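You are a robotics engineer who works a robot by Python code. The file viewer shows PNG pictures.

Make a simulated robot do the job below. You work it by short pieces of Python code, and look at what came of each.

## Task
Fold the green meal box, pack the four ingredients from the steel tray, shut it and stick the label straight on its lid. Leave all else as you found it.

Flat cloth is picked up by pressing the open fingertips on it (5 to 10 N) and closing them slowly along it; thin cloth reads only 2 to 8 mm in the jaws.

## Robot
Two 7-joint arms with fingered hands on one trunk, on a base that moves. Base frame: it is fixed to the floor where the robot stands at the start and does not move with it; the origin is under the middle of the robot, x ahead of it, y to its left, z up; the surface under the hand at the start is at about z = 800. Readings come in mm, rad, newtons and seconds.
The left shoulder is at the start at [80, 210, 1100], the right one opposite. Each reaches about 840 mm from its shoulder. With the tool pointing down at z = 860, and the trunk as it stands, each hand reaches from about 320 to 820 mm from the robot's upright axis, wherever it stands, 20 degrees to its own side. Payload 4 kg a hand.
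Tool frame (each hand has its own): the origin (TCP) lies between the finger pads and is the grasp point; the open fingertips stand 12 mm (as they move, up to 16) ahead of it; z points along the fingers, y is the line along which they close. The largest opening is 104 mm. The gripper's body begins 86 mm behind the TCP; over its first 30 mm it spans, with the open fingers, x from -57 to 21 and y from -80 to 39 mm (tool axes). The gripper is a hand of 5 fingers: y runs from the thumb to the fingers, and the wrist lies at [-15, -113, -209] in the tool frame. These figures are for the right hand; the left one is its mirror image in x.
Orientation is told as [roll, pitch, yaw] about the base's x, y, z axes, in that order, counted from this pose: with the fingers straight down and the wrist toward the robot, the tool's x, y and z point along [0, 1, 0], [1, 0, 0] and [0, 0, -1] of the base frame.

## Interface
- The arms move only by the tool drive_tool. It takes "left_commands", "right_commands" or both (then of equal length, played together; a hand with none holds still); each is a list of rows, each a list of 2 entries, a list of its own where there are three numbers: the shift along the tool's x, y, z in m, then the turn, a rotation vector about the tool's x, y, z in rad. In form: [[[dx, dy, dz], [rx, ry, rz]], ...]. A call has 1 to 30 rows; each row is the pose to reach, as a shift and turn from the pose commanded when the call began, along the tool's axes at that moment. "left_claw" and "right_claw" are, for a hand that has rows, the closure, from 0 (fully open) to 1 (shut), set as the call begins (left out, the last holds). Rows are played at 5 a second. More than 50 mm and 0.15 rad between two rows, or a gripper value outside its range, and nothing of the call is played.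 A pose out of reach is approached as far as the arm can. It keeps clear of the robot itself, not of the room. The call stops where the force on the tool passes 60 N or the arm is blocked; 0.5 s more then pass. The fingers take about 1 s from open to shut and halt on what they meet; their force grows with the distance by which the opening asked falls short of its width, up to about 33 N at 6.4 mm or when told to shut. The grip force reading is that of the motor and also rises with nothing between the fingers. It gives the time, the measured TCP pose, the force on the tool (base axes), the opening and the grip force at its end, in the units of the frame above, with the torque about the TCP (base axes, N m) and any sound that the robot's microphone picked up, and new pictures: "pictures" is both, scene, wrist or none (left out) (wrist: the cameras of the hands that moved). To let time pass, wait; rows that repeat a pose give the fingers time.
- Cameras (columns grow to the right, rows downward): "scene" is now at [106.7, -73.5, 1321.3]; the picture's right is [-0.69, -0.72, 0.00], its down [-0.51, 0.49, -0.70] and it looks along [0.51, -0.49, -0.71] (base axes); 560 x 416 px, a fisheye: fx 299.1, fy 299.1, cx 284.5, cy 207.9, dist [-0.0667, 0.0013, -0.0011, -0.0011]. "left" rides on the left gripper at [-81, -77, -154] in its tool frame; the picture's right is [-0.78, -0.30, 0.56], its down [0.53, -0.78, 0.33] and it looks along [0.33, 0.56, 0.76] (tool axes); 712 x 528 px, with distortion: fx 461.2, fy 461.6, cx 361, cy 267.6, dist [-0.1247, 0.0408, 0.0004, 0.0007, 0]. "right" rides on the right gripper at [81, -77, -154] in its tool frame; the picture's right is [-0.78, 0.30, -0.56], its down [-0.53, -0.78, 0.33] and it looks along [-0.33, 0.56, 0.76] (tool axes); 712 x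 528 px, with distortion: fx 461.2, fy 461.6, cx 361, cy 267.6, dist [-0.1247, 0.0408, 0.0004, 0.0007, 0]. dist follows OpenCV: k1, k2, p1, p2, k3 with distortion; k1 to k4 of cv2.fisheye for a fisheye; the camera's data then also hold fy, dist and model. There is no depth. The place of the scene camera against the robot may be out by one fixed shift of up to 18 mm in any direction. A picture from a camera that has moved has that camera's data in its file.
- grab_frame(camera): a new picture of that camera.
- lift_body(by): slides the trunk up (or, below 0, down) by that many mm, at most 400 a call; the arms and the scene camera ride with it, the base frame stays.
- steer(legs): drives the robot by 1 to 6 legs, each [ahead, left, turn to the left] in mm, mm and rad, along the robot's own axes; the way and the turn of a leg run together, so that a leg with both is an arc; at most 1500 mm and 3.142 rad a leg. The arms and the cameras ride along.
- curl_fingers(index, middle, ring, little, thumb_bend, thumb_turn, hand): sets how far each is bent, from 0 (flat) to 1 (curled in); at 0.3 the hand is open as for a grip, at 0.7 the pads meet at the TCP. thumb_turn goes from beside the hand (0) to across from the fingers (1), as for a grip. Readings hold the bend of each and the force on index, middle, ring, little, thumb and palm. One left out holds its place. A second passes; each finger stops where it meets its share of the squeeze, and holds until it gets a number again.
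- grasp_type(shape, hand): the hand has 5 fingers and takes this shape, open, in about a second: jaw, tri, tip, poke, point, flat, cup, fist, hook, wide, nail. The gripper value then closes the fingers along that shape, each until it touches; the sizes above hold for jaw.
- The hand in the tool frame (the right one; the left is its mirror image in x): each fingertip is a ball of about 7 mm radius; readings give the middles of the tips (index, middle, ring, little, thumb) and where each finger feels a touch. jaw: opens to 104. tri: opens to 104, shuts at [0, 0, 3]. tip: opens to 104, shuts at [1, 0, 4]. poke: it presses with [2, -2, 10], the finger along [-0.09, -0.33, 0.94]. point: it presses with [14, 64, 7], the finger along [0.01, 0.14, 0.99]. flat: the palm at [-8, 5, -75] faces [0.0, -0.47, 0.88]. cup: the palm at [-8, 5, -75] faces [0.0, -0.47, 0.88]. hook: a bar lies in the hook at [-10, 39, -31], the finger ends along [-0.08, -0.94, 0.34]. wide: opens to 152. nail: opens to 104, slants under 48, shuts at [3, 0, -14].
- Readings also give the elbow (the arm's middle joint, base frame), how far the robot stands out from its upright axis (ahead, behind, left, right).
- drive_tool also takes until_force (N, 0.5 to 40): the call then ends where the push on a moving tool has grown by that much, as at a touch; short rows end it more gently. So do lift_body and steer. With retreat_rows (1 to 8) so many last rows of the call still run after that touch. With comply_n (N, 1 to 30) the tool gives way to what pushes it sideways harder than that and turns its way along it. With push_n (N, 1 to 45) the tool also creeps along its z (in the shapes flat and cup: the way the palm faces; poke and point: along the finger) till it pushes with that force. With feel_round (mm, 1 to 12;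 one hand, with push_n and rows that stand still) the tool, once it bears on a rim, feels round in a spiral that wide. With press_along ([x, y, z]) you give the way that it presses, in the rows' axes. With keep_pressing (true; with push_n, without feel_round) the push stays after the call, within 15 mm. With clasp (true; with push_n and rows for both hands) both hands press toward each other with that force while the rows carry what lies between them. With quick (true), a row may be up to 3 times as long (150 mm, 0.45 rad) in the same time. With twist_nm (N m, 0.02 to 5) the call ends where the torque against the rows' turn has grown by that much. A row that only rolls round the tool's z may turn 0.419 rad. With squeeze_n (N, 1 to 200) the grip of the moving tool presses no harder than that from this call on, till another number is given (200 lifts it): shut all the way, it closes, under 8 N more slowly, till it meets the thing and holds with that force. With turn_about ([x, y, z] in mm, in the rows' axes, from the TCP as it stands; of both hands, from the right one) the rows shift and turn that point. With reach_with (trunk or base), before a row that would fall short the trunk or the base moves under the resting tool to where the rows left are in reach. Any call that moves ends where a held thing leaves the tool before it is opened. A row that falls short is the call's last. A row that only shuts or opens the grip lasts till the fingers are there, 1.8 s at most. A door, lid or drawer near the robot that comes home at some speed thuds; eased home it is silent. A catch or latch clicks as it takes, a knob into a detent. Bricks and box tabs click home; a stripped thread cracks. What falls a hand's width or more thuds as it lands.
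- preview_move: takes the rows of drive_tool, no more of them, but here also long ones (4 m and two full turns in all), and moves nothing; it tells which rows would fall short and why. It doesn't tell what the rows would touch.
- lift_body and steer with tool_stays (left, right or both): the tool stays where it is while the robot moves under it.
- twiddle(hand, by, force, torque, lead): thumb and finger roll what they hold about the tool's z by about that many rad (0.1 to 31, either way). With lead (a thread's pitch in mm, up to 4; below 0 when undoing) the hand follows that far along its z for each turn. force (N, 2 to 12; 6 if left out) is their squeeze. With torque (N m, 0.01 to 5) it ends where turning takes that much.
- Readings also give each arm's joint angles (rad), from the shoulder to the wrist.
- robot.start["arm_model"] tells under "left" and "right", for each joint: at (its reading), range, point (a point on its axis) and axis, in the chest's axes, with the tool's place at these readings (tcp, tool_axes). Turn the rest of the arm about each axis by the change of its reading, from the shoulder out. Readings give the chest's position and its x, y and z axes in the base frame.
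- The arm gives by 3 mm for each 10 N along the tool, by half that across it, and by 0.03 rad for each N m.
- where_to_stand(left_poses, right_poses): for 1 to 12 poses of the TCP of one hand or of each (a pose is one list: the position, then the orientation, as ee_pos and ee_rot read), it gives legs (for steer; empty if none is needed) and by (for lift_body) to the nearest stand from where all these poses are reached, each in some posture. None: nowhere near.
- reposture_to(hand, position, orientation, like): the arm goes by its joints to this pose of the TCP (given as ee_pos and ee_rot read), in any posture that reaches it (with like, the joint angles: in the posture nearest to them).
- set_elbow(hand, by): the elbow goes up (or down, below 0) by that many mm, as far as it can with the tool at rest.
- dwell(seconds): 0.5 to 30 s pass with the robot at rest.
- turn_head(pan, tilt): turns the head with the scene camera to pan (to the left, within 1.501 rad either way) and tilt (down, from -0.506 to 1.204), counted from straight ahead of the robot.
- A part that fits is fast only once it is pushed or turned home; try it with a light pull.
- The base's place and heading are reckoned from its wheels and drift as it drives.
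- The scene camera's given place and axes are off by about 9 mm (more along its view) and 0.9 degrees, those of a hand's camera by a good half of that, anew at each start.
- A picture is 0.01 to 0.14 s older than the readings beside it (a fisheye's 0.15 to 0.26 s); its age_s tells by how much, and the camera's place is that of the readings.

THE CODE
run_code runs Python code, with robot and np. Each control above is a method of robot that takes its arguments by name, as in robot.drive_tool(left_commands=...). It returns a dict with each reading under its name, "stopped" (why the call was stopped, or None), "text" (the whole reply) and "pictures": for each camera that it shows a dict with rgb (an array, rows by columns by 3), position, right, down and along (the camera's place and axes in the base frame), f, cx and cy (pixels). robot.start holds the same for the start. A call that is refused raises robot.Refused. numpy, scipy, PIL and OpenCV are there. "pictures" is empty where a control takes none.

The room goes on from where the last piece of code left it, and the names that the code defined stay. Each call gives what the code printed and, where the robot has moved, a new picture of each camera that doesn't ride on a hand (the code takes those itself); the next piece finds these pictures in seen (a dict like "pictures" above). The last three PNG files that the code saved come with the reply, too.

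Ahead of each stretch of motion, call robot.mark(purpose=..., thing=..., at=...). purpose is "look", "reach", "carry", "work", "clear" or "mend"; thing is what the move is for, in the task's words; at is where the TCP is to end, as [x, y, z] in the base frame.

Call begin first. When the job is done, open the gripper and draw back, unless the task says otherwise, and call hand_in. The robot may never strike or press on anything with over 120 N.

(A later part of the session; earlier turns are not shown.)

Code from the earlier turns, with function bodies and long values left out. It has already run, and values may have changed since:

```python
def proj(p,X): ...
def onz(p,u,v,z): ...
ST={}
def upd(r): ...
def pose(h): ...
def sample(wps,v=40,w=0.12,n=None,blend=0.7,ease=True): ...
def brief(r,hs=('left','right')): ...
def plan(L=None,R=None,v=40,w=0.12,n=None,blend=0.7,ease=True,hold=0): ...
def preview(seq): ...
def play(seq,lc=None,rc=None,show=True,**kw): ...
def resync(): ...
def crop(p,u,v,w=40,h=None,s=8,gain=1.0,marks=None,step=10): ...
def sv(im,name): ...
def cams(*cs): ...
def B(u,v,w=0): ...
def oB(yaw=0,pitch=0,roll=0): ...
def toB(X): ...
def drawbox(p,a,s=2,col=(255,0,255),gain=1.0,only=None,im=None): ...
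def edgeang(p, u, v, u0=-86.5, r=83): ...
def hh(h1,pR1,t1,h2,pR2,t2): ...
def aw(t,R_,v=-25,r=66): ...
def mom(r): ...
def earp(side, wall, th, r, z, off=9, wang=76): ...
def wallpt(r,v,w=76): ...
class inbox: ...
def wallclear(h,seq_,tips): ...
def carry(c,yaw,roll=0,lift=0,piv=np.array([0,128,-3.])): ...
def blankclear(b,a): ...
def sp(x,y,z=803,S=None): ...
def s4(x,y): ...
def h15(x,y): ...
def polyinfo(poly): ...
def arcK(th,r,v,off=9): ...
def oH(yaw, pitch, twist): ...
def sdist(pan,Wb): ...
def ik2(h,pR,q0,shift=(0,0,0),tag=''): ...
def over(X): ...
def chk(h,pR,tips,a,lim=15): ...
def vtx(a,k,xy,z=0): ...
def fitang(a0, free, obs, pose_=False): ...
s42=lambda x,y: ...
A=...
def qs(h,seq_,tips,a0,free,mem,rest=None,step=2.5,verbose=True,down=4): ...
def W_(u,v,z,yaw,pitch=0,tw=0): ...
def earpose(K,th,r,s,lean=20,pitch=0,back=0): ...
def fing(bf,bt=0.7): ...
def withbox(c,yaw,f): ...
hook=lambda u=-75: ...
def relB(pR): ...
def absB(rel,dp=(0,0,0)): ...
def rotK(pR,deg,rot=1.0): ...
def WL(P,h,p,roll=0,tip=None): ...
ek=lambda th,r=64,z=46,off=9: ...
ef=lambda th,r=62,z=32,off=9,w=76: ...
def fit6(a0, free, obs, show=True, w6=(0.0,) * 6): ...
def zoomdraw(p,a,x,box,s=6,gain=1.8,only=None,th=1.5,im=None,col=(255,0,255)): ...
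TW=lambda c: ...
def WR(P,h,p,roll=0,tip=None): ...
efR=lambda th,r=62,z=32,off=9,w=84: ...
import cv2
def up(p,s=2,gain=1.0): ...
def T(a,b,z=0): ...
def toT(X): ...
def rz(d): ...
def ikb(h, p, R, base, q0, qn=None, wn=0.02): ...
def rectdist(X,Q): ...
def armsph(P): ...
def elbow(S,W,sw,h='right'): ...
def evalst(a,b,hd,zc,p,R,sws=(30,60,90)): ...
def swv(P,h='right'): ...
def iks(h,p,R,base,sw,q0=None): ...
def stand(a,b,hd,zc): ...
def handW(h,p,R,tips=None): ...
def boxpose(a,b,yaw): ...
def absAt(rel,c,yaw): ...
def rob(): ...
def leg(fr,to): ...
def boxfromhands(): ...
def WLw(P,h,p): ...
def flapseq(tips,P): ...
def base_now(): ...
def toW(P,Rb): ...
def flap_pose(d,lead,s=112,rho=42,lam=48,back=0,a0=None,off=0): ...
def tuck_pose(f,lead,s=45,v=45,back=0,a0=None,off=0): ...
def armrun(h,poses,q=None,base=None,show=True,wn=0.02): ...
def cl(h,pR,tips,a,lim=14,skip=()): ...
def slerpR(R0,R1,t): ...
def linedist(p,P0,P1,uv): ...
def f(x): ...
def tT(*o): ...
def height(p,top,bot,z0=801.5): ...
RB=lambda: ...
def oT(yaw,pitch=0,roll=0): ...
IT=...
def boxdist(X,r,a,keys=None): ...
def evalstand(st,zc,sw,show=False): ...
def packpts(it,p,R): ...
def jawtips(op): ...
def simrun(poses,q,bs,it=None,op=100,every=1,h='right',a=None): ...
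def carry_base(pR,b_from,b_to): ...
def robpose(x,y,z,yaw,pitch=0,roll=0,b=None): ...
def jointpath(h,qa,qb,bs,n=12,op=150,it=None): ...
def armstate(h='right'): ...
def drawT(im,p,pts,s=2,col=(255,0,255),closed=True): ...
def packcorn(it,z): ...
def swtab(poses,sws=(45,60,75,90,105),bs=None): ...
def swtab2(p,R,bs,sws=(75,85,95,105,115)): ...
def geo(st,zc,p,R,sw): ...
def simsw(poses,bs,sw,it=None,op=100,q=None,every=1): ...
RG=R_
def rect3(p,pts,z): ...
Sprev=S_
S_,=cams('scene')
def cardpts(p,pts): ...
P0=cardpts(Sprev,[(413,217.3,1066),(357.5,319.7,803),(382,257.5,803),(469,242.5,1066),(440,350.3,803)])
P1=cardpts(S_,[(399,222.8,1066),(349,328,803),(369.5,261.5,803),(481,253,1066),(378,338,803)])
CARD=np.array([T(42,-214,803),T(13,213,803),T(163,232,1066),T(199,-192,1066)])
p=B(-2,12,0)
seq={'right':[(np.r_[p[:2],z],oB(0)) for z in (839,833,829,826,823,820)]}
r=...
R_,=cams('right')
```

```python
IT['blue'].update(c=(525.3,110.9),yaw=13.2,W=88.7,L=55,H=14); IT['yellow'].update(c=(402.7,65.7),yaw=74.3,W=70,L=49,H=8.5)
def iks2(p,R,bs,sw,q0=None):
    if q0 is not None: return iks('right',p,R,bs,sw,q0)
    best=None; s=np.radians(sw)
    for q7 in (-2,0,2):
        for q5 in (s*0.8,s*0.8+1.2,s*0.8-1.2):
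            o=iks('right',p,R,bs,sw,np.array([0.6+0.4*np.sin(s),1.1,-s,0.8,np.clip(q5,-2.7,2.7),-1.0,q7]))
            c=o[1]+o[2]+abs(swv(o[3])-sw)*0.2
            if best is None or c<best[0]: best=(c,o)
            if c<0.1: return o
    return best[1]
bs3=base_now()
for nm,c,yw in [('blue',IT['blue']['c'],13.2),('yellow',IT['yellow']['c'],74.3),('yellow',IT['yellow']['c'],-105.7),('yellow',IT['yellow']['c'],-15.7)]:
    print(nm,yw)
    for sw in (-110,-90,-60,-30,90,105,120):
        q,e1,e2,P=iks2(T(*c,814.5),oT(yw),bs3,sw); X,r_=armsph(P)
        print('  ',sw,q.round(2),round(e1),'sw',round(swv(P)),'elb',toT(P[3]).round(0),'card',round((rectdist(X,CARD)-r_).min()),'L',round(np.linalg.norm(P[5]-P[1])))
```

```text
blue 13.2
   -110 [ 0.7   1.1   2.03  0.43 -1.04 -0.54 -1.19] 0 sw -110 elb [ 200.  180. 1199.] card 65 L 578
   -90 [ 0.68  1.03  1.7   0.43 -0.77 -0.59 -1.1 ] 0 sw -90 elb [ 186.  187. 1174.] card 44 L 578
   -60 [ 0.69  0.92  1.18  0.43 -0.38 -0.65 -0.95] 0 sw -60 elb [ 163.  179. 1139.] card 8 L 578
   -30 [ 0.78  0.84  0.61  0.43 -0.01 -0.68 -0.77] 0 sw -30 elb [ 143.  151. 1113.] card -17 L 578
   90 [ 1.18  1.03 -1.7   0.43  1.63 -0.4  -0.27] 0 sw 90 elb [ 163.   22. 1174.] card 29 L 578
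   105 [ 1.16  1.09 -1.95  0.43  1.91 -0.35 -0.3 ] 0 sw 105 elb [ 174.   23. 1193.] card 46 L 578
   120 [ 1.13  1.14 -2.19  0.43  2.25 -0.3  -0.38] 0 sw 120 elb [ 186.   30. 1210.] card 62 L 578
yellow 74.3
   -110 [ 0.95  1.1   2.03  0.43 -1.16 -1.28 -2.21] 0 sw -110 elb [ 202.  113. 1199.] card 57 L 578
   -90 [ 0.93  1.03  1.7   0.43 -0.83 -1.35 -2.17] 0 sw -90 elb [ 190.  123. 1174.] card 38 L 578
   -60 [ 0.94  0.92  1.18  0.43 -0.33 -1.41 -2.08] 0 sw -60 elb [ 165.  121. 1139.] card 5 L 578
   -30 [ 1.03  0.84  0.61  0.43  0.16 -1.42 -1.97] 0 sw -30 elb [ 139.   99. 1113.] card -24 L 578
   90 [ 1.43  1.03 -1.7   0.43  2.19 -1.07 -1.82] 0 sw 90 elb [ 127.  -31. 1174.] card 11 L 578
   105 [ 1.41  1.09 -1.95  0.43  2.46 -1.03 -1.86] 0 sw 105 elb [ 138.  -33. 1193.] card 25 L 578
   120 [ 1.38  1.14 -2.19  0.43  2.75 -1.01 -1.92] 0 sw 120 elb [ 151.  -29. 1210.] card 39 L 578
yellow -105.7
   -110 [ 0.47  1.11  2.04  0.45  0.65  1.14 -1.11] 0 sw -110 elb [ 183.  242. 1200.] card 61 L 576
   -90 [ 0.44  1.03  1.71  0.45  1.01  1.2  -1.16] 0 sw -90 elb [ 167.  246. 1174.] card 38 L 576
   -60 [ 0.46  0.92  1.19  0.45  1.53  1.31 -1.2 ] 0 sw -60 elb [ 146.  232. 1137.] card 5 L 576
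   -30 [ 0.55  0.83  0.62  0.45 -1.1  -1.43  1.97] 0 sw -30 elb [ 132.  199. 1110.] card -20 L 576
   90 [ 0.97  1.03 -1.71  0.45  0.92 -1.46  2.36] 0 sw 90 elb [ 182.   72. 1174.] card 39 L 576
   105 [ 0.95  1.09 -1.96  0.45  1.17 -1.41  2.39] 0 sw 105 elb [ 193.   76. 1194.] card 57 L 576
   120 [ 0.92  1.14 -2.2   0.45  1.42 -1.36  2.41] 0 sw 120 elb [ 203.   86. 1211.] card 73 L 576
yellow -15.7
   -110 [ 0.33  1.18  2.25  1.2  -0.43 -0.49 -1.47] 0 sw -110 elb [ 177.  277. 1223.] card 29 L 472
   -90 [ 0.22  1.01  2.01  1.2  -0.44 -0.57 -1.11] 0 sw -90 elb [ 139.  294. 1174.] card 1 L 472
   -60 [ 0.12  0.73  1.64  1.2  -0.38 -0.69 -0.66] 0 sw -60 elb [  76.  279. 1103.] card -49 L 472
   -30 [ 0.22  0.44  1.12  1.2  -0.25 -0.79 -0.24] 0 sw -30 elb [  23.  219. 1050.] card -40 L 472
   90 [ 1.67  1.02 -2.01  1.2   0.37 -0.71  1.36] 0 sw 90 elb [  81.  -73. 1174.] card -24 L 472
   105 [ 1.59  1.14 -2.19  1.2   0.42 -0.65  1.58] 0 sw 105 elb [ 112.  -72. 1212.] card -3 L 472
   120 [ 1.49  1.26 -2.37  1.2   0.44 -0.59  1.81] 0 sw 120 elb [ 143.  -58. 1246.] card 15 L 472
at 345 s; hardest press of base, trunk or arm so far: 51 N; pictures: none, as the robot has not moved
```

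```python
def worst(p,R,bs):
    c=np.array([bs[0],bs[1],bs[3]]); S=c+rz(bs[2])@np.array([78,-208,0]); W=p+R@np.array([-15,-114,-209]); w=(1e9,0)
    for sw in range(-90,91,15):
        E=elbow(S,W,sw)
        if E is None: return None
        P=np.zeros((7,3)); P[1]=S;P[3]=E;P[5]=W; X,r_=armsph(P); d=min((rectdist(X,CARD)-r_).min(),boxdist(X,r_,A,['lid','tuck','dR'])[0])
        if d<w[0]: w=(round(d),sw)
    return w,round(np.linalg.norm(W-S))
bs4=(bs3[0],bs3[1],bs3[2],bs3[3]+138)
p,R=pose('right')
for dz in (40,80,110,138):
    Xh,rh=handW('right',p+[0,0,dz],R,jawtips(106)); print(dz,boxdist(Xh,rh,A))
it=IT['yellow']
path=[(p+[0,0,138],R),(T(45,470,1030),oT(2)),(T(50,385,1100),oT(14)),(T(170,315,1125),oT(32)),(T(320,180,1110),oT(58)),(T(395,75,1040),oT(72)),(T(*it['c'],968),oT(74.3))]
smp=sample(path,v=45,w=0.145); print(len(smp))
res=simrun(smp,np.array(ST['right_joint angles']),bs4,op=95)
print([worst(*x,bs4) for x in smp])
```

```text
40 (11, 'F')
80 (25, 'F')
110 (29, 'lid')
138 (33, 'lid')
19
0 T[ 98. 500. 979.] q[-1.42  0.46  1.18  1.31 -1.03 -1.28  1.28] e0/0 sw-31 elb[-159.  229. 1190.] armcard 265 armbox (151, 'tuck') handcard 223 handbox (50, 'lid')
1 T[  70.  484. 1006.] q[-1.62  0.37  1.21  1.49 -0.95 -1.41  1.25] e0/0 sw-25 elb[-157.  194. 1181.] armcard 267 armbox (187, 'tuck') handcard 212 handbox (53, 'tuck')
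2 T[  50.  463. 1034.] q[-1.8   0.26  1.22  1.67 -0.86 -1.54  1.23] e0/0 sw-17 elb[-138.  160. 1171.] armcard 258 armbox (214, 'tuck') handcard 199 handbox (49, 'tuck')
3 T[  47.  432. 1061.] q[-1.84  0.02  1.09  1.86 -0.66 -1.71  1.26] e0/0 sw-1 elb[ -75.  122. 1163.] armcard 211 armbox (222, 'tuck') handcard 177 handbox (40, 'tuck')
4 T[  51.  399. 1088.] q[-1.81 -0.19  0.97  2.05 -0.5  -1.81  1.27] e0/0 sw11 elb[ -21.   91. 1170.] armcard 170 armbox (230, 'tuck') handcard 155 handbox (33, 'tuck')
5 T[  72.  373. 1104.] q[-1.72 -0.36  0.93  2.18 -0.34 -1.78  1.23] e0/0 sw21 elb[  16.   56. 1187.] armcard 150 armbox (236, 'tuck') handcard 134 handbox (22, 'tuck')
6 T[ 108.  351. 1112.] q[-1.59 -0.53  0.97  2.25 -0.15 -1.64  1.12] e0/0 sw33 elb[  37.   15. 1211.] armcard 151 armbox (236, 'tuck') handcard 119 handbox (7, 'tuck')
7 T[ 145.  330. 1120.] q[-1.48 -0.69  1.05  2.26  0.07 -1.46  0.97] e0/0 sw44 elb[  45.  -23. 1238.] armcard 168 armbox (235, 'tuck') handcard 114 handbox (32, 'tuck')
8 T[ 179.  306. 1123.] q[-1.38 -0.84  1.14  2.23  0.3  -1.27  0.8 ] e0/0 sw56 elb[  45.  -60. 1269.] armcard 194 armbox (241, 'tuck') handcard 76 handbox (60, 'tuck')
9 T[ 212.  277. 1121.] q[-1.3  -0.98  1.19  2.16  0.54 -1.07  0.6 ] e0/0 sw66 elb[  40.  -90. 1303.] armcard 216 armbox (254, 'tuck') handcard 49 handbox (84, 'lid')
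10 T[ 244.  249. 1118.] q[-1.26 -1.11  1.23  2.04  0.8  -0.89  0.35] e0/0 sw75 elb[  39. -110. 1335.] armcard 213 armbox (275, 'tuck') handcard 52 handbox (111, 'lid')
11 T[ 276.  220. 1114.] q[-1.23 -1.12  1.31  1.9   1.08 -0.85 -0.03] e0/0 sw76 elb[  31. -115. 1338.] armcard 211 armbox (302, 'tuck') handcard 73 handbox (143, 'lid')
12 T[ 307.  191. 1110.] q[-1.24 -1.12  1.39  1.73  1.33 -0.87 -0.39] e0/0 sw76 elb[  33. -113. 1336.] armcard 209 armbox (332, 'tuck') handcard 100 handbox (176, 'lid')
13 T[ 333.  161. 1097.] q[-1.27 -1.1   1.46  1.55  1.5  -0.93 -0.69] e0/0 sw74 elb[  38. -108. 1330.] armcard 199 armbox (360, 'tuck') handcard 121 handbox (208, 'lid')
14 T[ 355.  131. 1077.] q[-1.31 -1.07  1.52  1.35  1.62 -1.   -0.96] e0/0 sw73 elb[  47.  -99. 1321.] armcard 185 armbox (384, 'lid') handcard 138 handbox (239, 'lid')
15 T[ 377.  100. 1057.] q[-1.39 -1.06  1.59  1.12  1.71 -1.07 -1.22] e0/0 sw73 elb[  63.  -87. 1316.] armcard 174 armbox (408, 'lid') handcard 147 handbox (271, 'lid')
16 T[ 394.   77. 1029.] q[-1.49 -1.04  1.64  0.88  1.78 -1.13 -1.44] e0/0 sw72 elb[  83.  -70. 1311.] armcard 161 armbox (419, 'lid') handcard 134 handbox (295, 'lid')
17 T[400.  68. 989.] q[-1.6  -1.    1.69  0.65  1.82 -1.13 -1.62] e0/0 sw72 elb[ 100.  -48. 1300.] armcard 139 armbox (408, 'tuck') handcard 112 handbox (307, 'dR')
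18 T[403.  66. 968.] q[-1.67 -0.98  1.72  0.52  1.85 -1.14 -1.72] e0/0 sw73 elb[ 110.  -34. 1295.] armcard 129 armbox (397, 'tuck') handcard 102 handbox (312, 'dR')
[((109, 60), 451), ((115, 45), 414), ((114, 45), 374), ((114, 45), 326), ((117, 45), 277), ((126, 45), 241), ((143, 45), 223), ((167, 45), 219), ((192, 45), 227), ((189, 15), 248), ((168, 0), 279), ((146, 0), 317), ((126, -15), 359), ((112, -15), 401), ((105, -15), 444), ((104, -15), 488), ((105, 0), 526), ((100, 0), 556), ((99, 0), 570)]
at 345 s; hardest press of base, trunk or arm so far: 51 N; pictures: none, as the robot has not moved
```

```python
path=[(p+[0,0,138],R),(T(62,495,1040),oT(-4)),(T(62,485,1135),oT(0)),(T(205,430,1152),oT(14)),(T(345,260,1115),oT(42)),(T(398,95,1040),oT(68)),(T(*it['c'],968),oT(74.3))]
smp=sample(path,v=45,w=0.145); print(len(smp))
res=simrun(smp,np.array(ST['right_joint angles']),bs4,op=95)
print([worst(*x,bs4) for x in smp])
```

```text
20
0 T[101. 505. 983.] q[-1.39  0.49  1.17  1.29 -1.06 -1.29  1.29] e0/0 sw-32 elb[-161.  238. 1194.] armcard 270 armbox (152, 'tuck') handcard 227 handbox (49, 'lid')
1 T[  77.  499. 1019.] q[-1.51  0.48  1.18  1.44 -1.05 -1.41  1.25] e0/0 sw-30 elb[-170.  225. 1193.] armcard 286 armbox (190, 'tuck') handcard 224 handbox (40, 'tuck')
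2 T[  63.  493. 1058.] q[-1.57  0.49  1.16  1.56 -1.05 -1.51  1.17] e0/0 sw-30 elb[-177.  222. 1195.] armcard 299 armbox (223, 'tuck') handcard 224 handbox (31, 'tuck')
3 T[  62.  489. 1101.] q[-1.56  0.53  1.13  1.68 -1.08 -1.58  1.04] e0/0 sw-30 elb[-184.  230. 1200.] armcard 313 armbox (251, 'tuck') handcard 227 handbox (35, 'tuck')
4 T[  76.  480. 1132.] q[-1.52  0.56  1.11  1.78 -1.08 -1.6   0.89] e0/0 sw-30 elb[-184.  239. 1204.] armcard 315 armbox (258, 'tuck') handcard 228 handbox (35, 'tuck')
5 T[ 112.  466. 1141.] q[-1.43  0.54  1.12  1.85 -0.99 -1.56  0.7 ] e0/0 sw-29 elb[-171.  245. 1200.] armcard 297 armbox (240, 'tuck') handcard 217 handbox (29, 'tuck')
6 T[ 152.  450. 1146.] q[-1.3   0.52  1.14  1.89 -0.87 -1.5   0.5 ] e0/0 sw-29 elb[-155.  254. 1199.] armcard 277 armbox (221, 'tuck') handcard 213 handbox (52, 'tuck')
7 T[ 192.  433. 1150.] q[-1.15  0.53  1.15  1.91 -0.75 -1.46  0.29] e0/0 sw-29 elb[-137.  267. 1200.] armcard 257 armbox (205, 'tuck') handcard 208 handbox (43, 'tuck')
8 T[ 224.  407. 1147.] q[-1.01  0.5   1.18  1.93 -0.58 -1.43  0.07] e0/0 sw-28 elb[-118.  269. 1196.] armcard 233 armbox (192, 'tuck') handcard 176 handbox (40, 'tuck')
9 T[ 252.  373. 1140.] q[-0.86  0.46  1.21  1.94 -0.39 -1.43 -0.15] e0/0 sw-27 elb[ -98.  265. 1191.] armcard 206 armbox (183, 'tuck') handcard 142 handbox (57, 'tuck')
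10 T[ 279.  340. 1132.] q[-0.67  0.46  1.21  1.91 -0.22 -1.44 -0.4 ] e0/0 sw-27 elb[ -73.  268. 1191.] armcard 184 armbox (177, 'tuck') handcard 118 handbox (87, 'tuck')
11 T[ 307.  307. 1125.] q[-0.45  0.5   1.19  1.84 -0.09 -1.49 -0.66] e0/0 sw-29 elb[ -42.  274. 1196.] armcard 164 armbox (170, 'tuck') handcard 111 handbox (118, 'lid')
12 T[ 333.  273. 1117.] q[-0.23  0.56  1.16  1.74 -0.02 -1.54 -0.89] e0/0 sw-32 elb[  -5.  277. 1204.] armcard 148 armbox (159, 'tuck') handcard 122 handbox (157, 'lid')
13 T[ 352.  237. 1104.] q[-0.02  0.6   1.13  1.63  0.04 -1.6  -1.11] e0/0 sw-34 elb[  29.  269. 1211.] armcard 135 armbox (152, 'tuck') handcard 135 handbox (192, 'lid')
14 T[ 365.  199. 1087.] q[ 0.17  0.63  1.09  1.5   0.07 -1.65 -1.32] e0/0 sw-35 elb[  59.  252. 1216.] armcard 124 armbox (149, 'tuck') handcard 143 handbox (213, 'lid')
15 T[ 377.  161. 1070.] q[ 0.36  0.68  1.05  1.33  0.07 -1.69 -1.51] e0/0 sw-37 elb[  89.  230. 1224.] armcard 119 armbox (158, 'tuck') handcard 153 handbox (238, 'lid')
16 T[ 389.  123. 1053.] q[ 0.56  0.75  0.99  1.14  0.04 -1.7  -1.69] e0/0 sw-39 elb[ 117.  200. 1236.] armcard 121 armbox (180, 'tuck') handcard 149 handbox (266, 'lid')
17 T[ 398.   92. 1027.] q[ 0.72  0.8   0.94  0.92  0.   -1.66 -1.83] e0/0 sw-40 elb[ 136.  169. 1246.] armcard 124 armbox (209, 'tuck') handcard 134 handbox (289, 'lid')
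18 T[401.  74. 988.] q[ 0.86  0.83  0.9   0.67 -0.03 -1.55 -1.95] e0/0 sw-42 elb[ 145.  139. 1253.] armcard 121 armbox (236, 'tuck') handcard 111 handbox (304, 'lid')
19 T[403.  66. 968.] q[ 0.95  0.86  0.88  0.52 -0.06 -1.48 -2.  ] e0/0 sw-43 elb[ 150.  120. 1259.] armcard 120 armbox (255, 'tuck') handcard 102 handbox (312, 'dR')
[((110, 60), 454), ((119, 45), 425), ((122, 45), 397), ((123, 30), 370), ((120, 30), 347), ((114, 30), 330), ((111, 30), 319), ((111, 30), 314), ((116, 30), 308), ((126, 30), 305), ((137, 30), 313), ((137, 15), 330), ((127, 0), 356), ((117, 0), 383), ((109, 0), 412), ((103, -15), 446), ((101, -15), 484), ((101, 0), 520), ((98, 0), 553), ((99, 0), 570)]
at 345 s; hardest press of base, trunk or arm so far: 51 N; pictures: none, as the robot has not moved
```

```python
robot.mark(purpose='reach',thing='curry pack',at=T(*it['c'],814).round(0).tolist())
r=robot.lift_body(by=138); upd(r); resync(); brief(r,('right',)); armstate()
bs4=base_now()
sq=plan(R=path[1:],v=45,w=0.145); print(len(sq['right'])); preview(sq)
```

```text
t 347.5 stopped None
  right p [678.1 467.8 965.5] rpy° [  0.1   0.2 -19.3] F [0.9, -0.4, 0.6] T [0.01, 0.0, -0.04] open 106.4 ff [0.0, 0.0, 0.0, 0.0, 0.0, 0.0] elb [355.6, 273.4, 1194.5]
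  | hardest press of base, trunk or arm so far: 51 N
q [-1.32  0.5   1.16  1.22 -1.08 -1.23  1.32] swivel -33.6 elbow [-155.  244. 1194.] card 264 box (136, 'tuck') chest z 1461.2
20
every row is in reach
right fingertips at the last pose, as now bent (base frame): [[879.0, 24.0, 967.0], [895.0, 17.0, 966.0], [909.0, 10.0, 969.0], [922.0, -1.0, 988.0], [826.0, -82.0, 968.0]]
at 347 s; hardest press of base, trunk or arm so far: 51 N; pictures: scene
```

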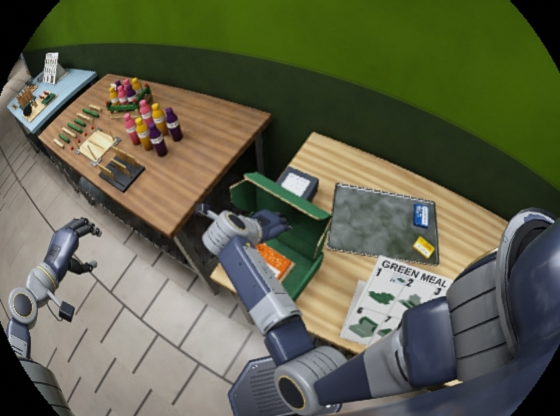

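```python
r=play(sq,rc=0.41); armstate()
S_,R_=cams('scene','right')
sv(drawbox(S_,A,2),'a.png'); im=up(R_); drawT(im,R_,packcorn(it,813)); drawT(im,R_,packcorn(IT['blue'],818.5)); sv(im,'b.png')
```

```text
t 352.4 stopped None
  right p [855.2 -29.5 967.6] rpy° [ 0.1  0.  60.8] F [-0.1, 0.7, 0.1] T [0.01, -0.01, -0.04] open 87.2 ff [0.0, 0.0, 0.1, 0.0, 0.0, 0.1] elb [622.5, 81.8, 1252.1]
  | right joints allow a turn about the tool's z of: [3.491, -0.349]
  | hardest press of base, trunk or arm so far: 51 N
q [ 0.92  0.84  0.86  0.58 -0.02 -1.51 -1.99] swivel -40.6 elbow [ 149.  120. 1252.] card 116 box (249, 'tuck') chest z 1461.6
at 352 s; hardest press of base, trunk or arm so far: 51 N; pictures: scene, a.png, b.png
```

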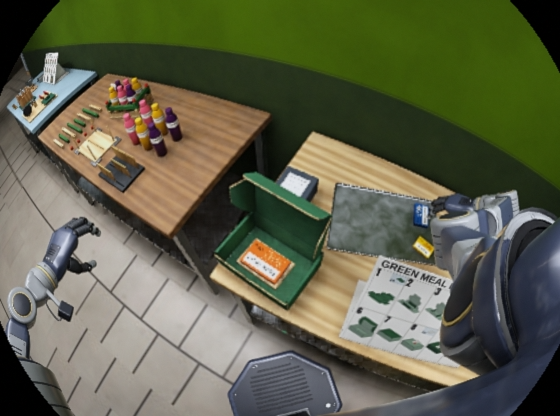

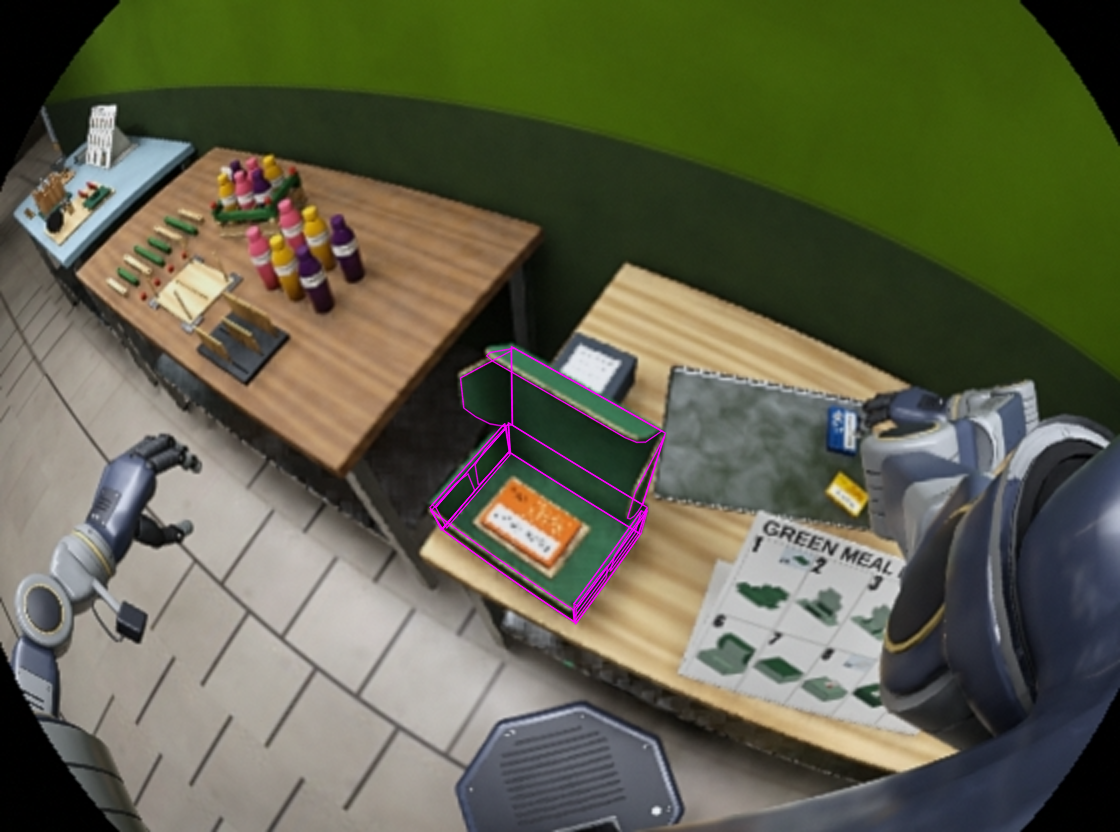

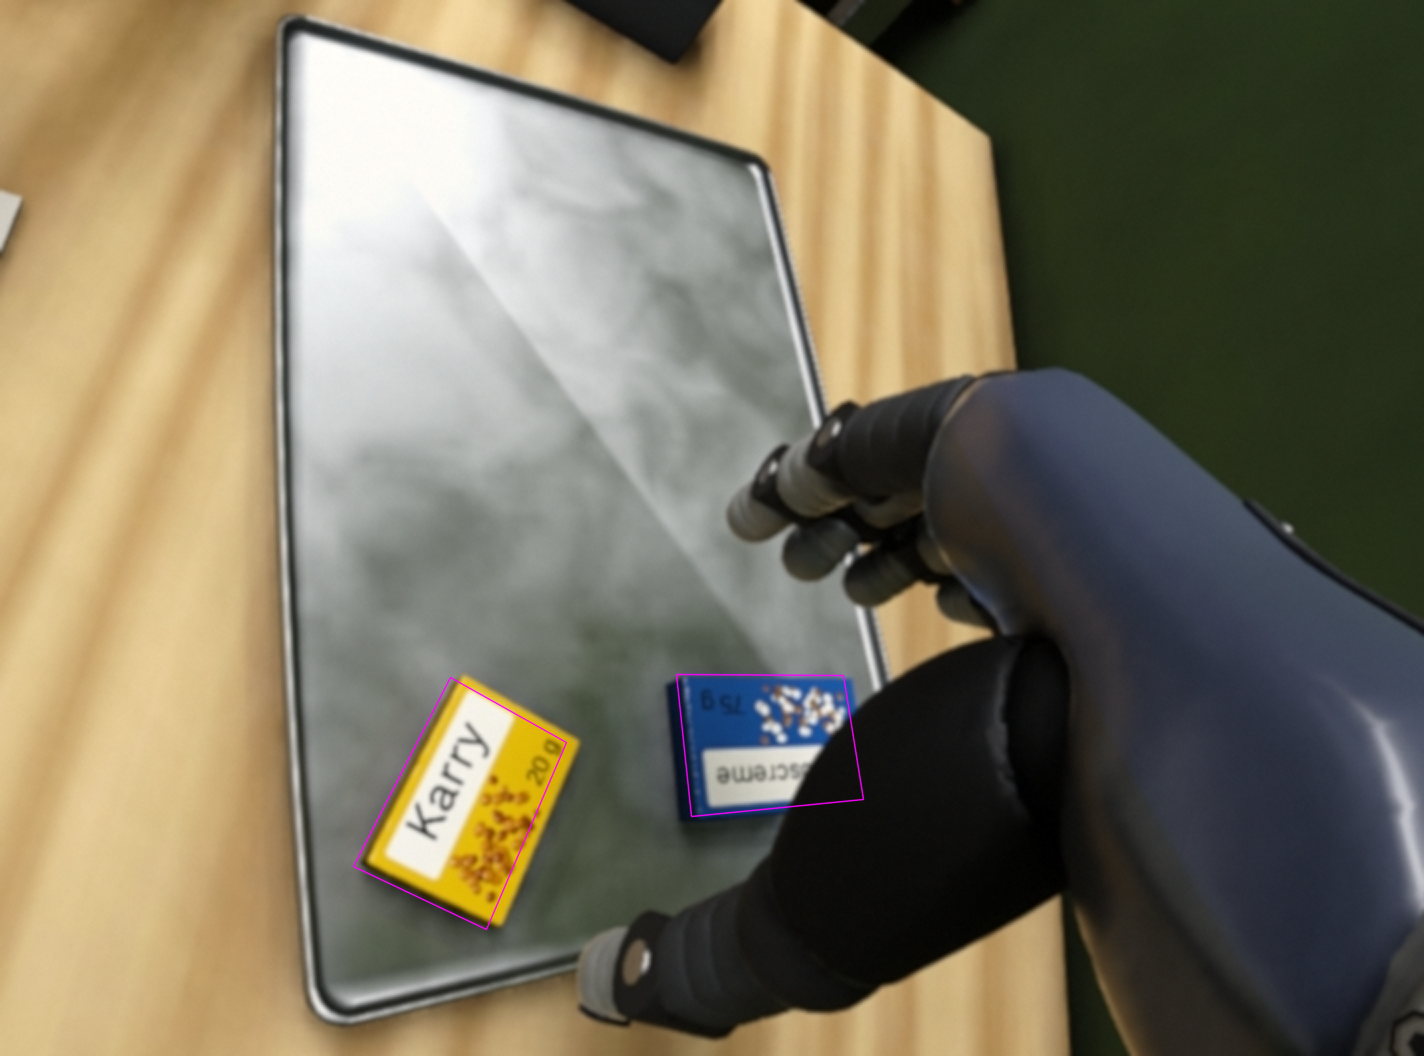

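```python
RH=R_
Qy=rect3(R_,[(464,676),(579,740),(502,925),(367,859)],813); print('ye',Qy.round(1).tolist(),Qy.mean(0).round(1),np.linalg.norm(np.roll(Qy,-1,0)-Qy,axis=1).round(1))
yy=np.degrees(np.arctan2(*(Qy[0]+Qy[1]-Qy[2]-Qy[3])[::-1])); print(yy)
print('tri',tT((R_,464/2,676/2),(RG,786/2,669/2)),tT((R_,579/2,740/2),(RG,725/2,557/2)),tT((R_,367/2,859/2),(RG,890/2,598/2)))
print('bl',rect3(R_,[(683,678),(852,677),(696,816)],818.5).round(1).tolist(),tT((R_,683/2,678/2),(RG,607/2,523/2)),tT((R_,852/2,677/2),(RG,397/2,358/2)))
rim=rect3(R_,[(380,1003),(560,966)],808); print('rim',rim.round(1).tolist())
c=Qy.mean(0); d=np.array([np.cos(np.radians(yy)),np.sin(np.radians(yy))]); e=(rim[1]-rim[0])/np.linalg.norm(rim[1]-rim[0]); n=np.array([-e[1],e[0]])
for y_ in (45,50): print(y_,(c-y_*d-rim[0])@n)
r=robot.set_elbow(hand='right',by=95); upd(r); brief(r,('right',)); armstate()
```

```text
ye [[393.7, 107.4], [441.0, 94.4], [422.2, 27.1], [373.8, 41.3]] [407.7  67.5] [49.  69.9 50.5 69. ]
73.77923266014487
tri (array([391.3, 107.2, 816.5]), array([1.6, 1.6])) (array([437.8,  94.3, 816.6]), array([1.8, 1.8])) (array([372. ,  41.5, 817.2]), array([0.9, 0.9]))
bl [[479.5, 126.5], [567.7, 148.1], [490.9, 74.1]] (array([477.5, 126.9, 819.3]), array([1.6, 1.6])) (array([563.9, 147.7, 820.5]), array([1.8, 1.8]))
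rim [[387.8, -0.5], [447.4, 16.2]]
45 21.948932692225007
50 17.702104990578604
t 354.3 stopped None
  right p [855.2 -29.4 967.1] rpy° [ 0.1  0.1 60.8] F [-0.3, -0.5, -0.5] T [0.01, 0.08, 0.0] open 87.2 ff [0.0, 0.0, 0.0, 0.0, 0.1, 0.0] elb [682.1, 77.1, 1346.9]
  | hardest press of base, trunk or arm so far: 51 N
q [ 0.87  1.15  2.    0.58 -1.1  -1.34 -2.26] swivel -106.9 elbow [ 208.  130. 1347.] card 170 box (305, 'tuck') chest z 1462.7
at 354 s; hardest press of base, trunk or arm so far: 51 N; pictures: scene
```

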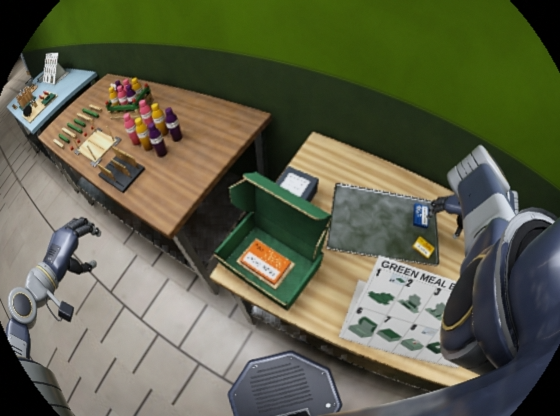

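```python
it.update(c=(406.3,67.3),yaw=74.0); IT['blue']['c']=(526.5,111.0)
r=robot.lift_body(by=-128); upd(r); resync(); brief(r,('right',)); armstate(); print(ST['right_fingertips'])
R_,=cams('right'); im=up(R_); drawT(im,R_,packcorn(it,813)); drawT(im,R_,packcorn(IT['blue'],818.5))
p,R=pose('right')
for t in ST['right_fingertips']:
    X=p+R@np.array(t); X[2]=811; U=np.ravel(proj(R_,X))*2; cv2.circle(im,tuple(U.round().astype(int)),4,(255,0,0),-1)
sv(im,'b.png')
```

```text
t 356.5 stopped None
  right p [854.6 -29.5 841.3] rpy° [ 0.1  0.  60.8] F [-0.4, -0.6, 0.2] T [0.0, 0.02, 0.03] open 87.2 ff [0.0, 0.0, 0.0, 0.0, 0.1, 0.0] elb [681.0, 74.9, 1219.7]
  | hardest press of base, trunk or arm so far: 51 N
q [ 0.87  1.15  2.02  0.57 -1.11 -1.34 -2.26] swivel -107.6 elbow [ 208.  127. 1220.] card 78 box (228, 'tuck') chest z 1334.2
[[5.8, 52.1, 3.6], [-10.8, 52.1, 4.2], [-27.2, 53.2, -0.4], [-43.3, 52.3, -16.5], [0.3, -51.6, 3.1]]
at 356 s; hardest press of base, trunk or arm so far: 51 N; pictures: scene, b.png
```

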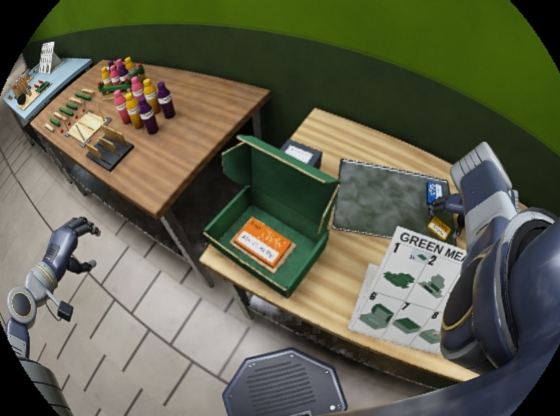

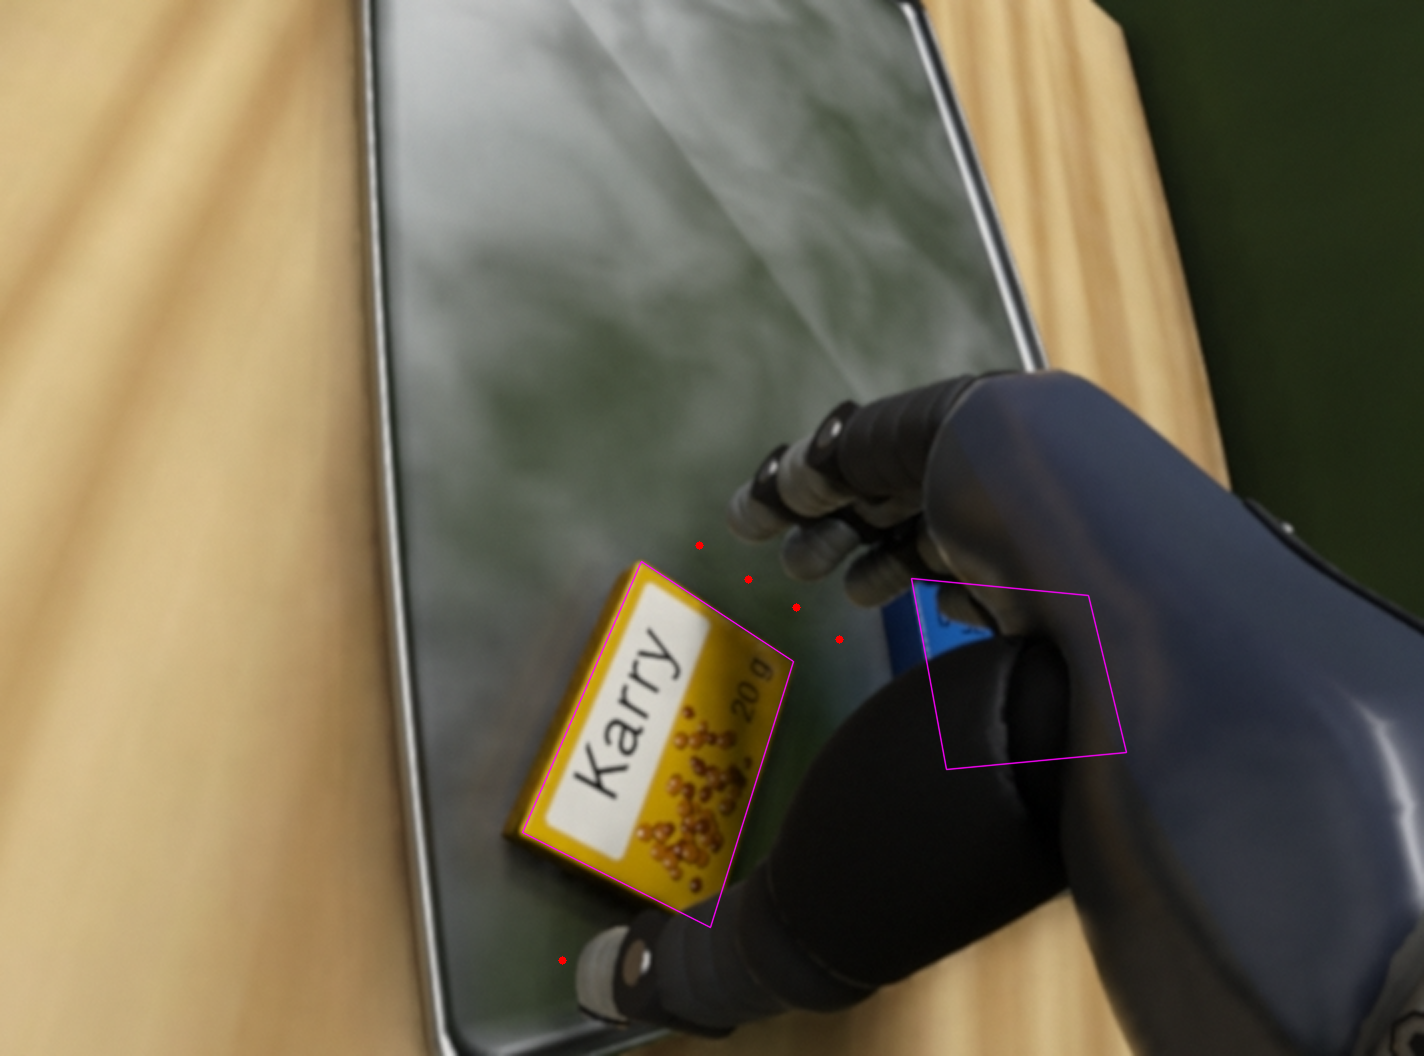

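```python
Rg=oT(it['yaw']); pg=T(*it['c'],0)-4*Rg[:,0]
seq={'right':[(np.r_[pg[:2],z],Rg) for z in (832,825,820,816,813,810,807)]}
r=play(seq,until_force=3); resync(); armstate()
if r['stopped']:
    r=robot.drive_tool(right_commands=[[[0,0,0],[0,0,0]]],right_claw=0.8,squeeze_n=9,push_n=3); upd(r); resync(); brief(r,('right',)); armstate()
    print(r['right_fingertips'])
R_,=cams('right'); sv(up(R_),'b.png')
```

```text
! right off by [0.8 0.4 9.7]
t 358.6 stopped stopped in row 6 (right hand): the force on the tool changed by as much as was asked; the commanded pose now lies on the row's line, as far along as the tool got
  right p [864.3 -31.7 816.7] rpy° [ 0.2 -0.1 60.2] F [0.2, -0.4, 0.3] T [-0.01, 0.03, 0.01] open 87.1 ff [0.1, 0.1, 0.1, 0.1, 0.1, 0.1] elb [668.6, 54.7, 1200.0]
  | right joints allow a turn about the tool's z of: [3.316, -0.175]
  | hardest press of base, trunk or arm so far: 51 N
  | stopped in row 6 (right hand): the force on the tool changed by as much as was asked; the commanded pose now lies on the row's line, as far along as the tool got
q [ 0.98  1.08  1.97  0.36 -1.12 -1.26 -2.17] swivel -107.4 elbow [ 200.  105. 1200.] card 58 box (241, 'tuck') chest z 1334.2
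t 359.7 stopped None
  right p [862.6 -32.1 815.7] rpy° [ 0.2 -0.2 60.2] F [-1.6, -1.0, 4.1] T [0.07, -0.04, 0.03] open 63.9 ff [5.5, 4.8, 0.0, 0.0, 8.5, 0.0] elb [667.0, 55.1, 1196.6]
  | right_touch: [[5.9, 36.0, 4.5], [-10.1, 37.6, 7.3], -, -, [0.1, -34.1, 3.2]]
  | right joints allow a turn about the tool's z of: [3.316, -0.175]
  | hardest press of base, trunk or arm so far: 51 N
q [ 0.98  1.07  1.97  0.35 -1.12 -1.26 -2.17] swivel -107.4 elbow [ 199.  105. 1197.] card 56 box (243, 'tuck') chest z 1333.6
[[5.7, 39.7, 4.3], [-11.5, 41.0, 3.9], [-27.5, 35.5, 0.4], [-43.2, 37.9, -12.9], [0.0, -38.6, 3.5]]
at 360 s; hardest press of base, trunk or arm so far: 51 N; pictures: scene, b.png
```

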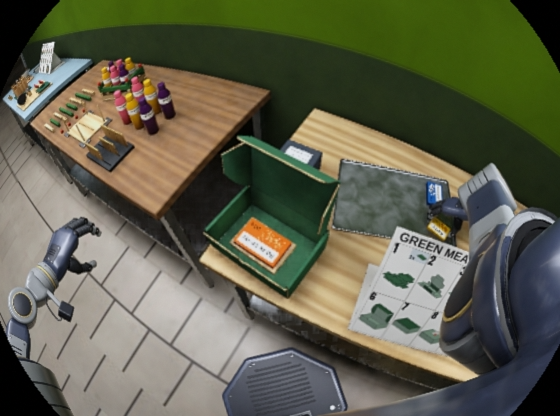

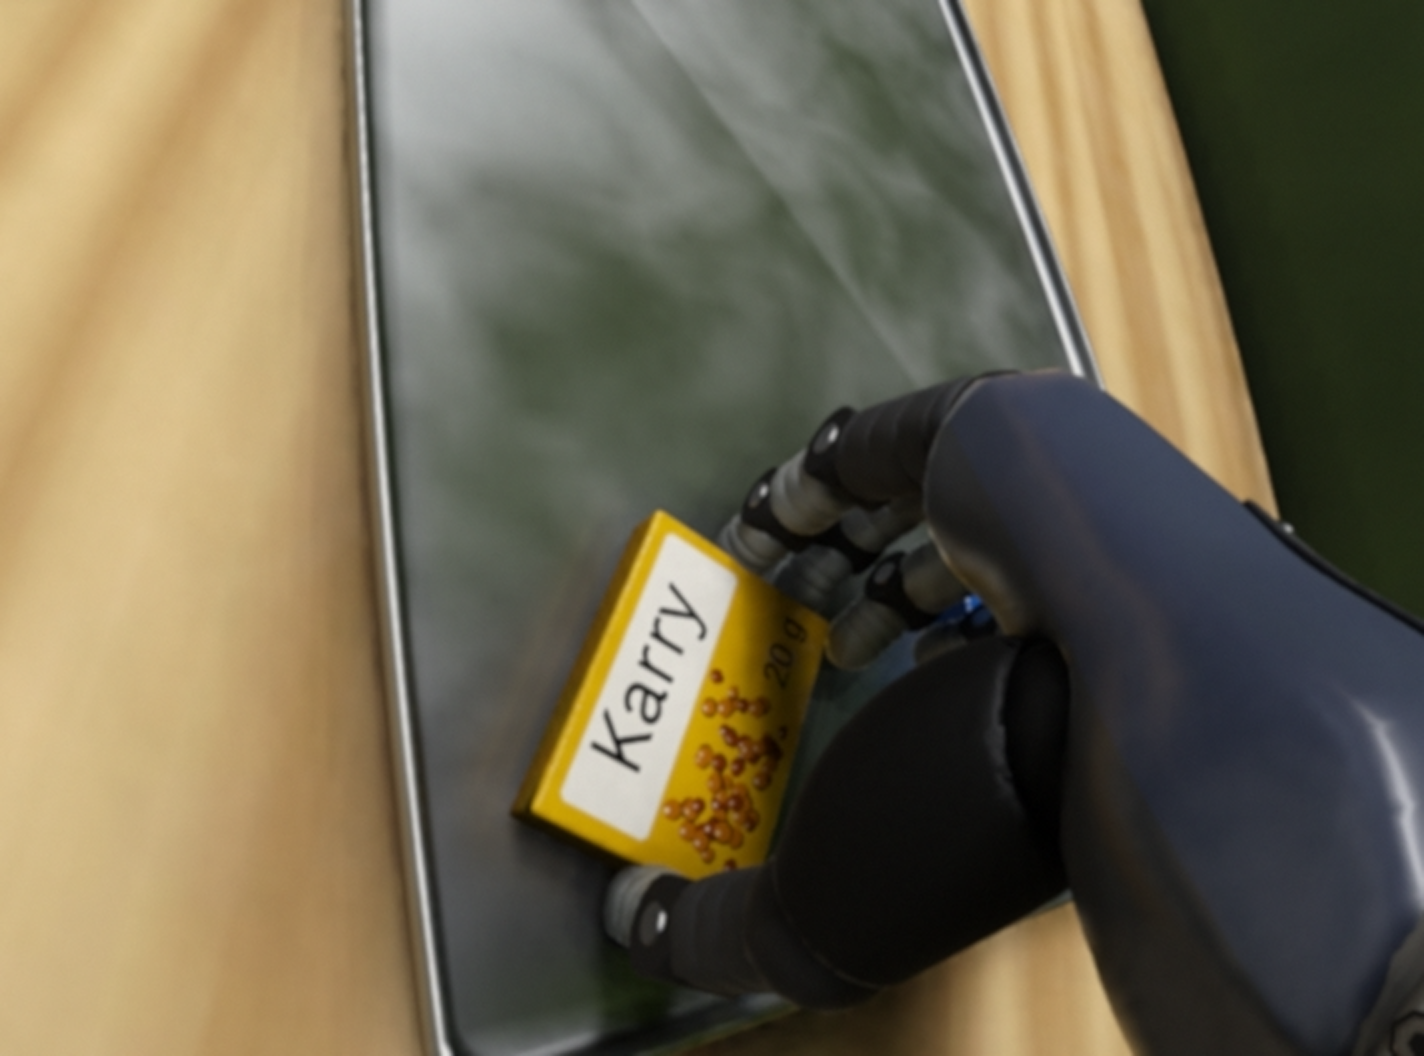

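```python
bl=IT['blue']; Rb_=oT(bl['yaw']); pb=T(*bl['c'],0)
p,R=pose('right')
path=[(p+[0,0,30],R),((p+pb)/2*[1,1,0]+[0,0,856],oT(44)),(pb-4*Rb_[:,0]+[0,0,846],Rb_)]
sq=plan(R=path,v=30,w=0.14); print(len(sq['right']))
res=simrun(sq['right'],np.array(ST['right_joint angles']),base_now(),op=64)
preview(sq)
```

```text
10
0 T[409.  66. 830.] q[ 0.94  1.11  1.98  0.42 -1.11 -1.3  -2.18] e0/0 sw-107 elb[ 202.  113. 1208.] armcard 67 armbox (238, 'tuck') handcard 111 handbox (325, 'K')
1 T[417.  69. 846.] q[ 0.88  1.15  2.    0.53 -1.09 -1.3  -2.17] e0/0 sw-108 elb[ 209.  128. 1220.] armcard 80 armbox (231, 'tuck') handcard 108 handbox (330, 'K')
2 T[431.  74. 850.] q[ 0.85  1.17  2.03  0.58 -1.05 -1.23 -2.09] e0/0 sw-109 elb[ 211.  138. 1226.] armcard 85 armbox (225, 'tuck') handcard 116 handbox (319, 'lid')
3 T[446.  80. 852.] q[ 0.81  1.19  2.06  0.61 -1.02 -1.15 -2.  ] e0/0 sw-110 elb[ 213.  149. 1231.] armcard 90 armbox (219, 'tuck') handcard 127 handbox (303, 'dR')
4 T[461.  86. 855.] q[ 0.77  1.2   2.08  0.64 -0.99 -1.06 -1.91] e0/0 sw-111 elb[ 214.  159. 1235.] armcard 94 armbox (212, 'tuck') handcard 140 handbox (288, 'dR')
5 T[476.  91. 855.] q[ 0.74  1.21  2.1   0.65 -0.97 -0.96 -1.8 ] e0/0 sw-112 elb[ 214.  168. 1237.] armcard 96 armbox (206, 'tuck') handcard 156 handbox (276, 'dR')
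6 T[491.  96. 852.] q[ 0.71  1.2   2.11  0.64 -0.97 -0.86 -1.68] e0/0 sw-113 elb[ 212.  176. 1237.] armcard 97 armbox (200, 'tuck') handcard 166 handbox (267, 'lid')
7 T[505. 100. 850.] q[ 0.69  1.2   2.12  0.62 -0.98 -0.74 -1.54] e0/0 sw-114 elb[ 211.  182. 1235.] armcard 96 armbox (194, 'tuck') handcard 173 handbox (263, 'dR')
8 T[520. 105. 847.] q[ 0.67  1.19  2.11  0.57 -1.02 -0.63 -1.36] e0/0 sw-114 elb[ 209.  187. 1232.] armcard 95 armbox (187, 'tuck') handcard 182 handbox (263, 'dR')
9 T[527. 107. 846.] q[ 0.66  1.18  2.1   0.54 -1.06 -0.57 -1.24] e0/0 sw-113 elb[ 207.  189. 1229.] armcard 94 armbox (184, 'tuck') handcard 187 handbox (265, 'dR')
every row is in reach
right fingertips at the last pose, as now bent (base frame): [[1028.0, -14.0, 841.0], [1028.0, -31.0, 841.0], [1022.0, -47.0, 845.0], [1024.0, -63.0, 858.0], [949.0, -19.0, 842.0]]
at 360 s; hardest press of base, trunk or arm so far: 51 N; pictures: scene
```

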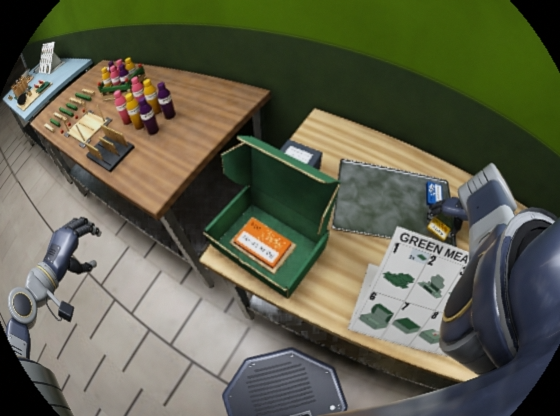

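```python
robot.mark(purpose='carry',thing='curry pack',at=(pb+[0,0,830]).round(0).tolist())
r=play(sq); armstate()
R_,=cams('right'); im=up(R_); drawT(im,R_,packcorn(bl,818.5)); sv(im,'b.png')
```

```text
t 362.2 stopped None
  right p [988.2 -18.9 845.2] rpy° [-0.1  0.2  0. ] F [0.3, -0.1, -0.1] T [-0.01, -0.01, -0.05] open 65.3 ff [5.4, 2.4, 0.0, 0.0, 7.9, 0.1] elb [694.2, 134.2, 1230.4]
  | right_touch: [[6.3, 36.5, 3.7], [-10.3, 35.7, 3.7], -, -, [0.3, -33.7, 2.8]]
  | right joints allow a turn about the tool's z of: [0.349, -0.349]
  | hardest press of base, trunk or arm so far: 51 N
q [ 0.65  1.18  2.1   0.56 -1.04 -0.58 -1.27] swivel -113.6 elbow [ 206.  188. 1230.] card 97 box (182, 'tuck') chest z 1334.7
at 362 s; hardest press of base, trunk or arm so far: 51 N; pictures: scene, b.png
```

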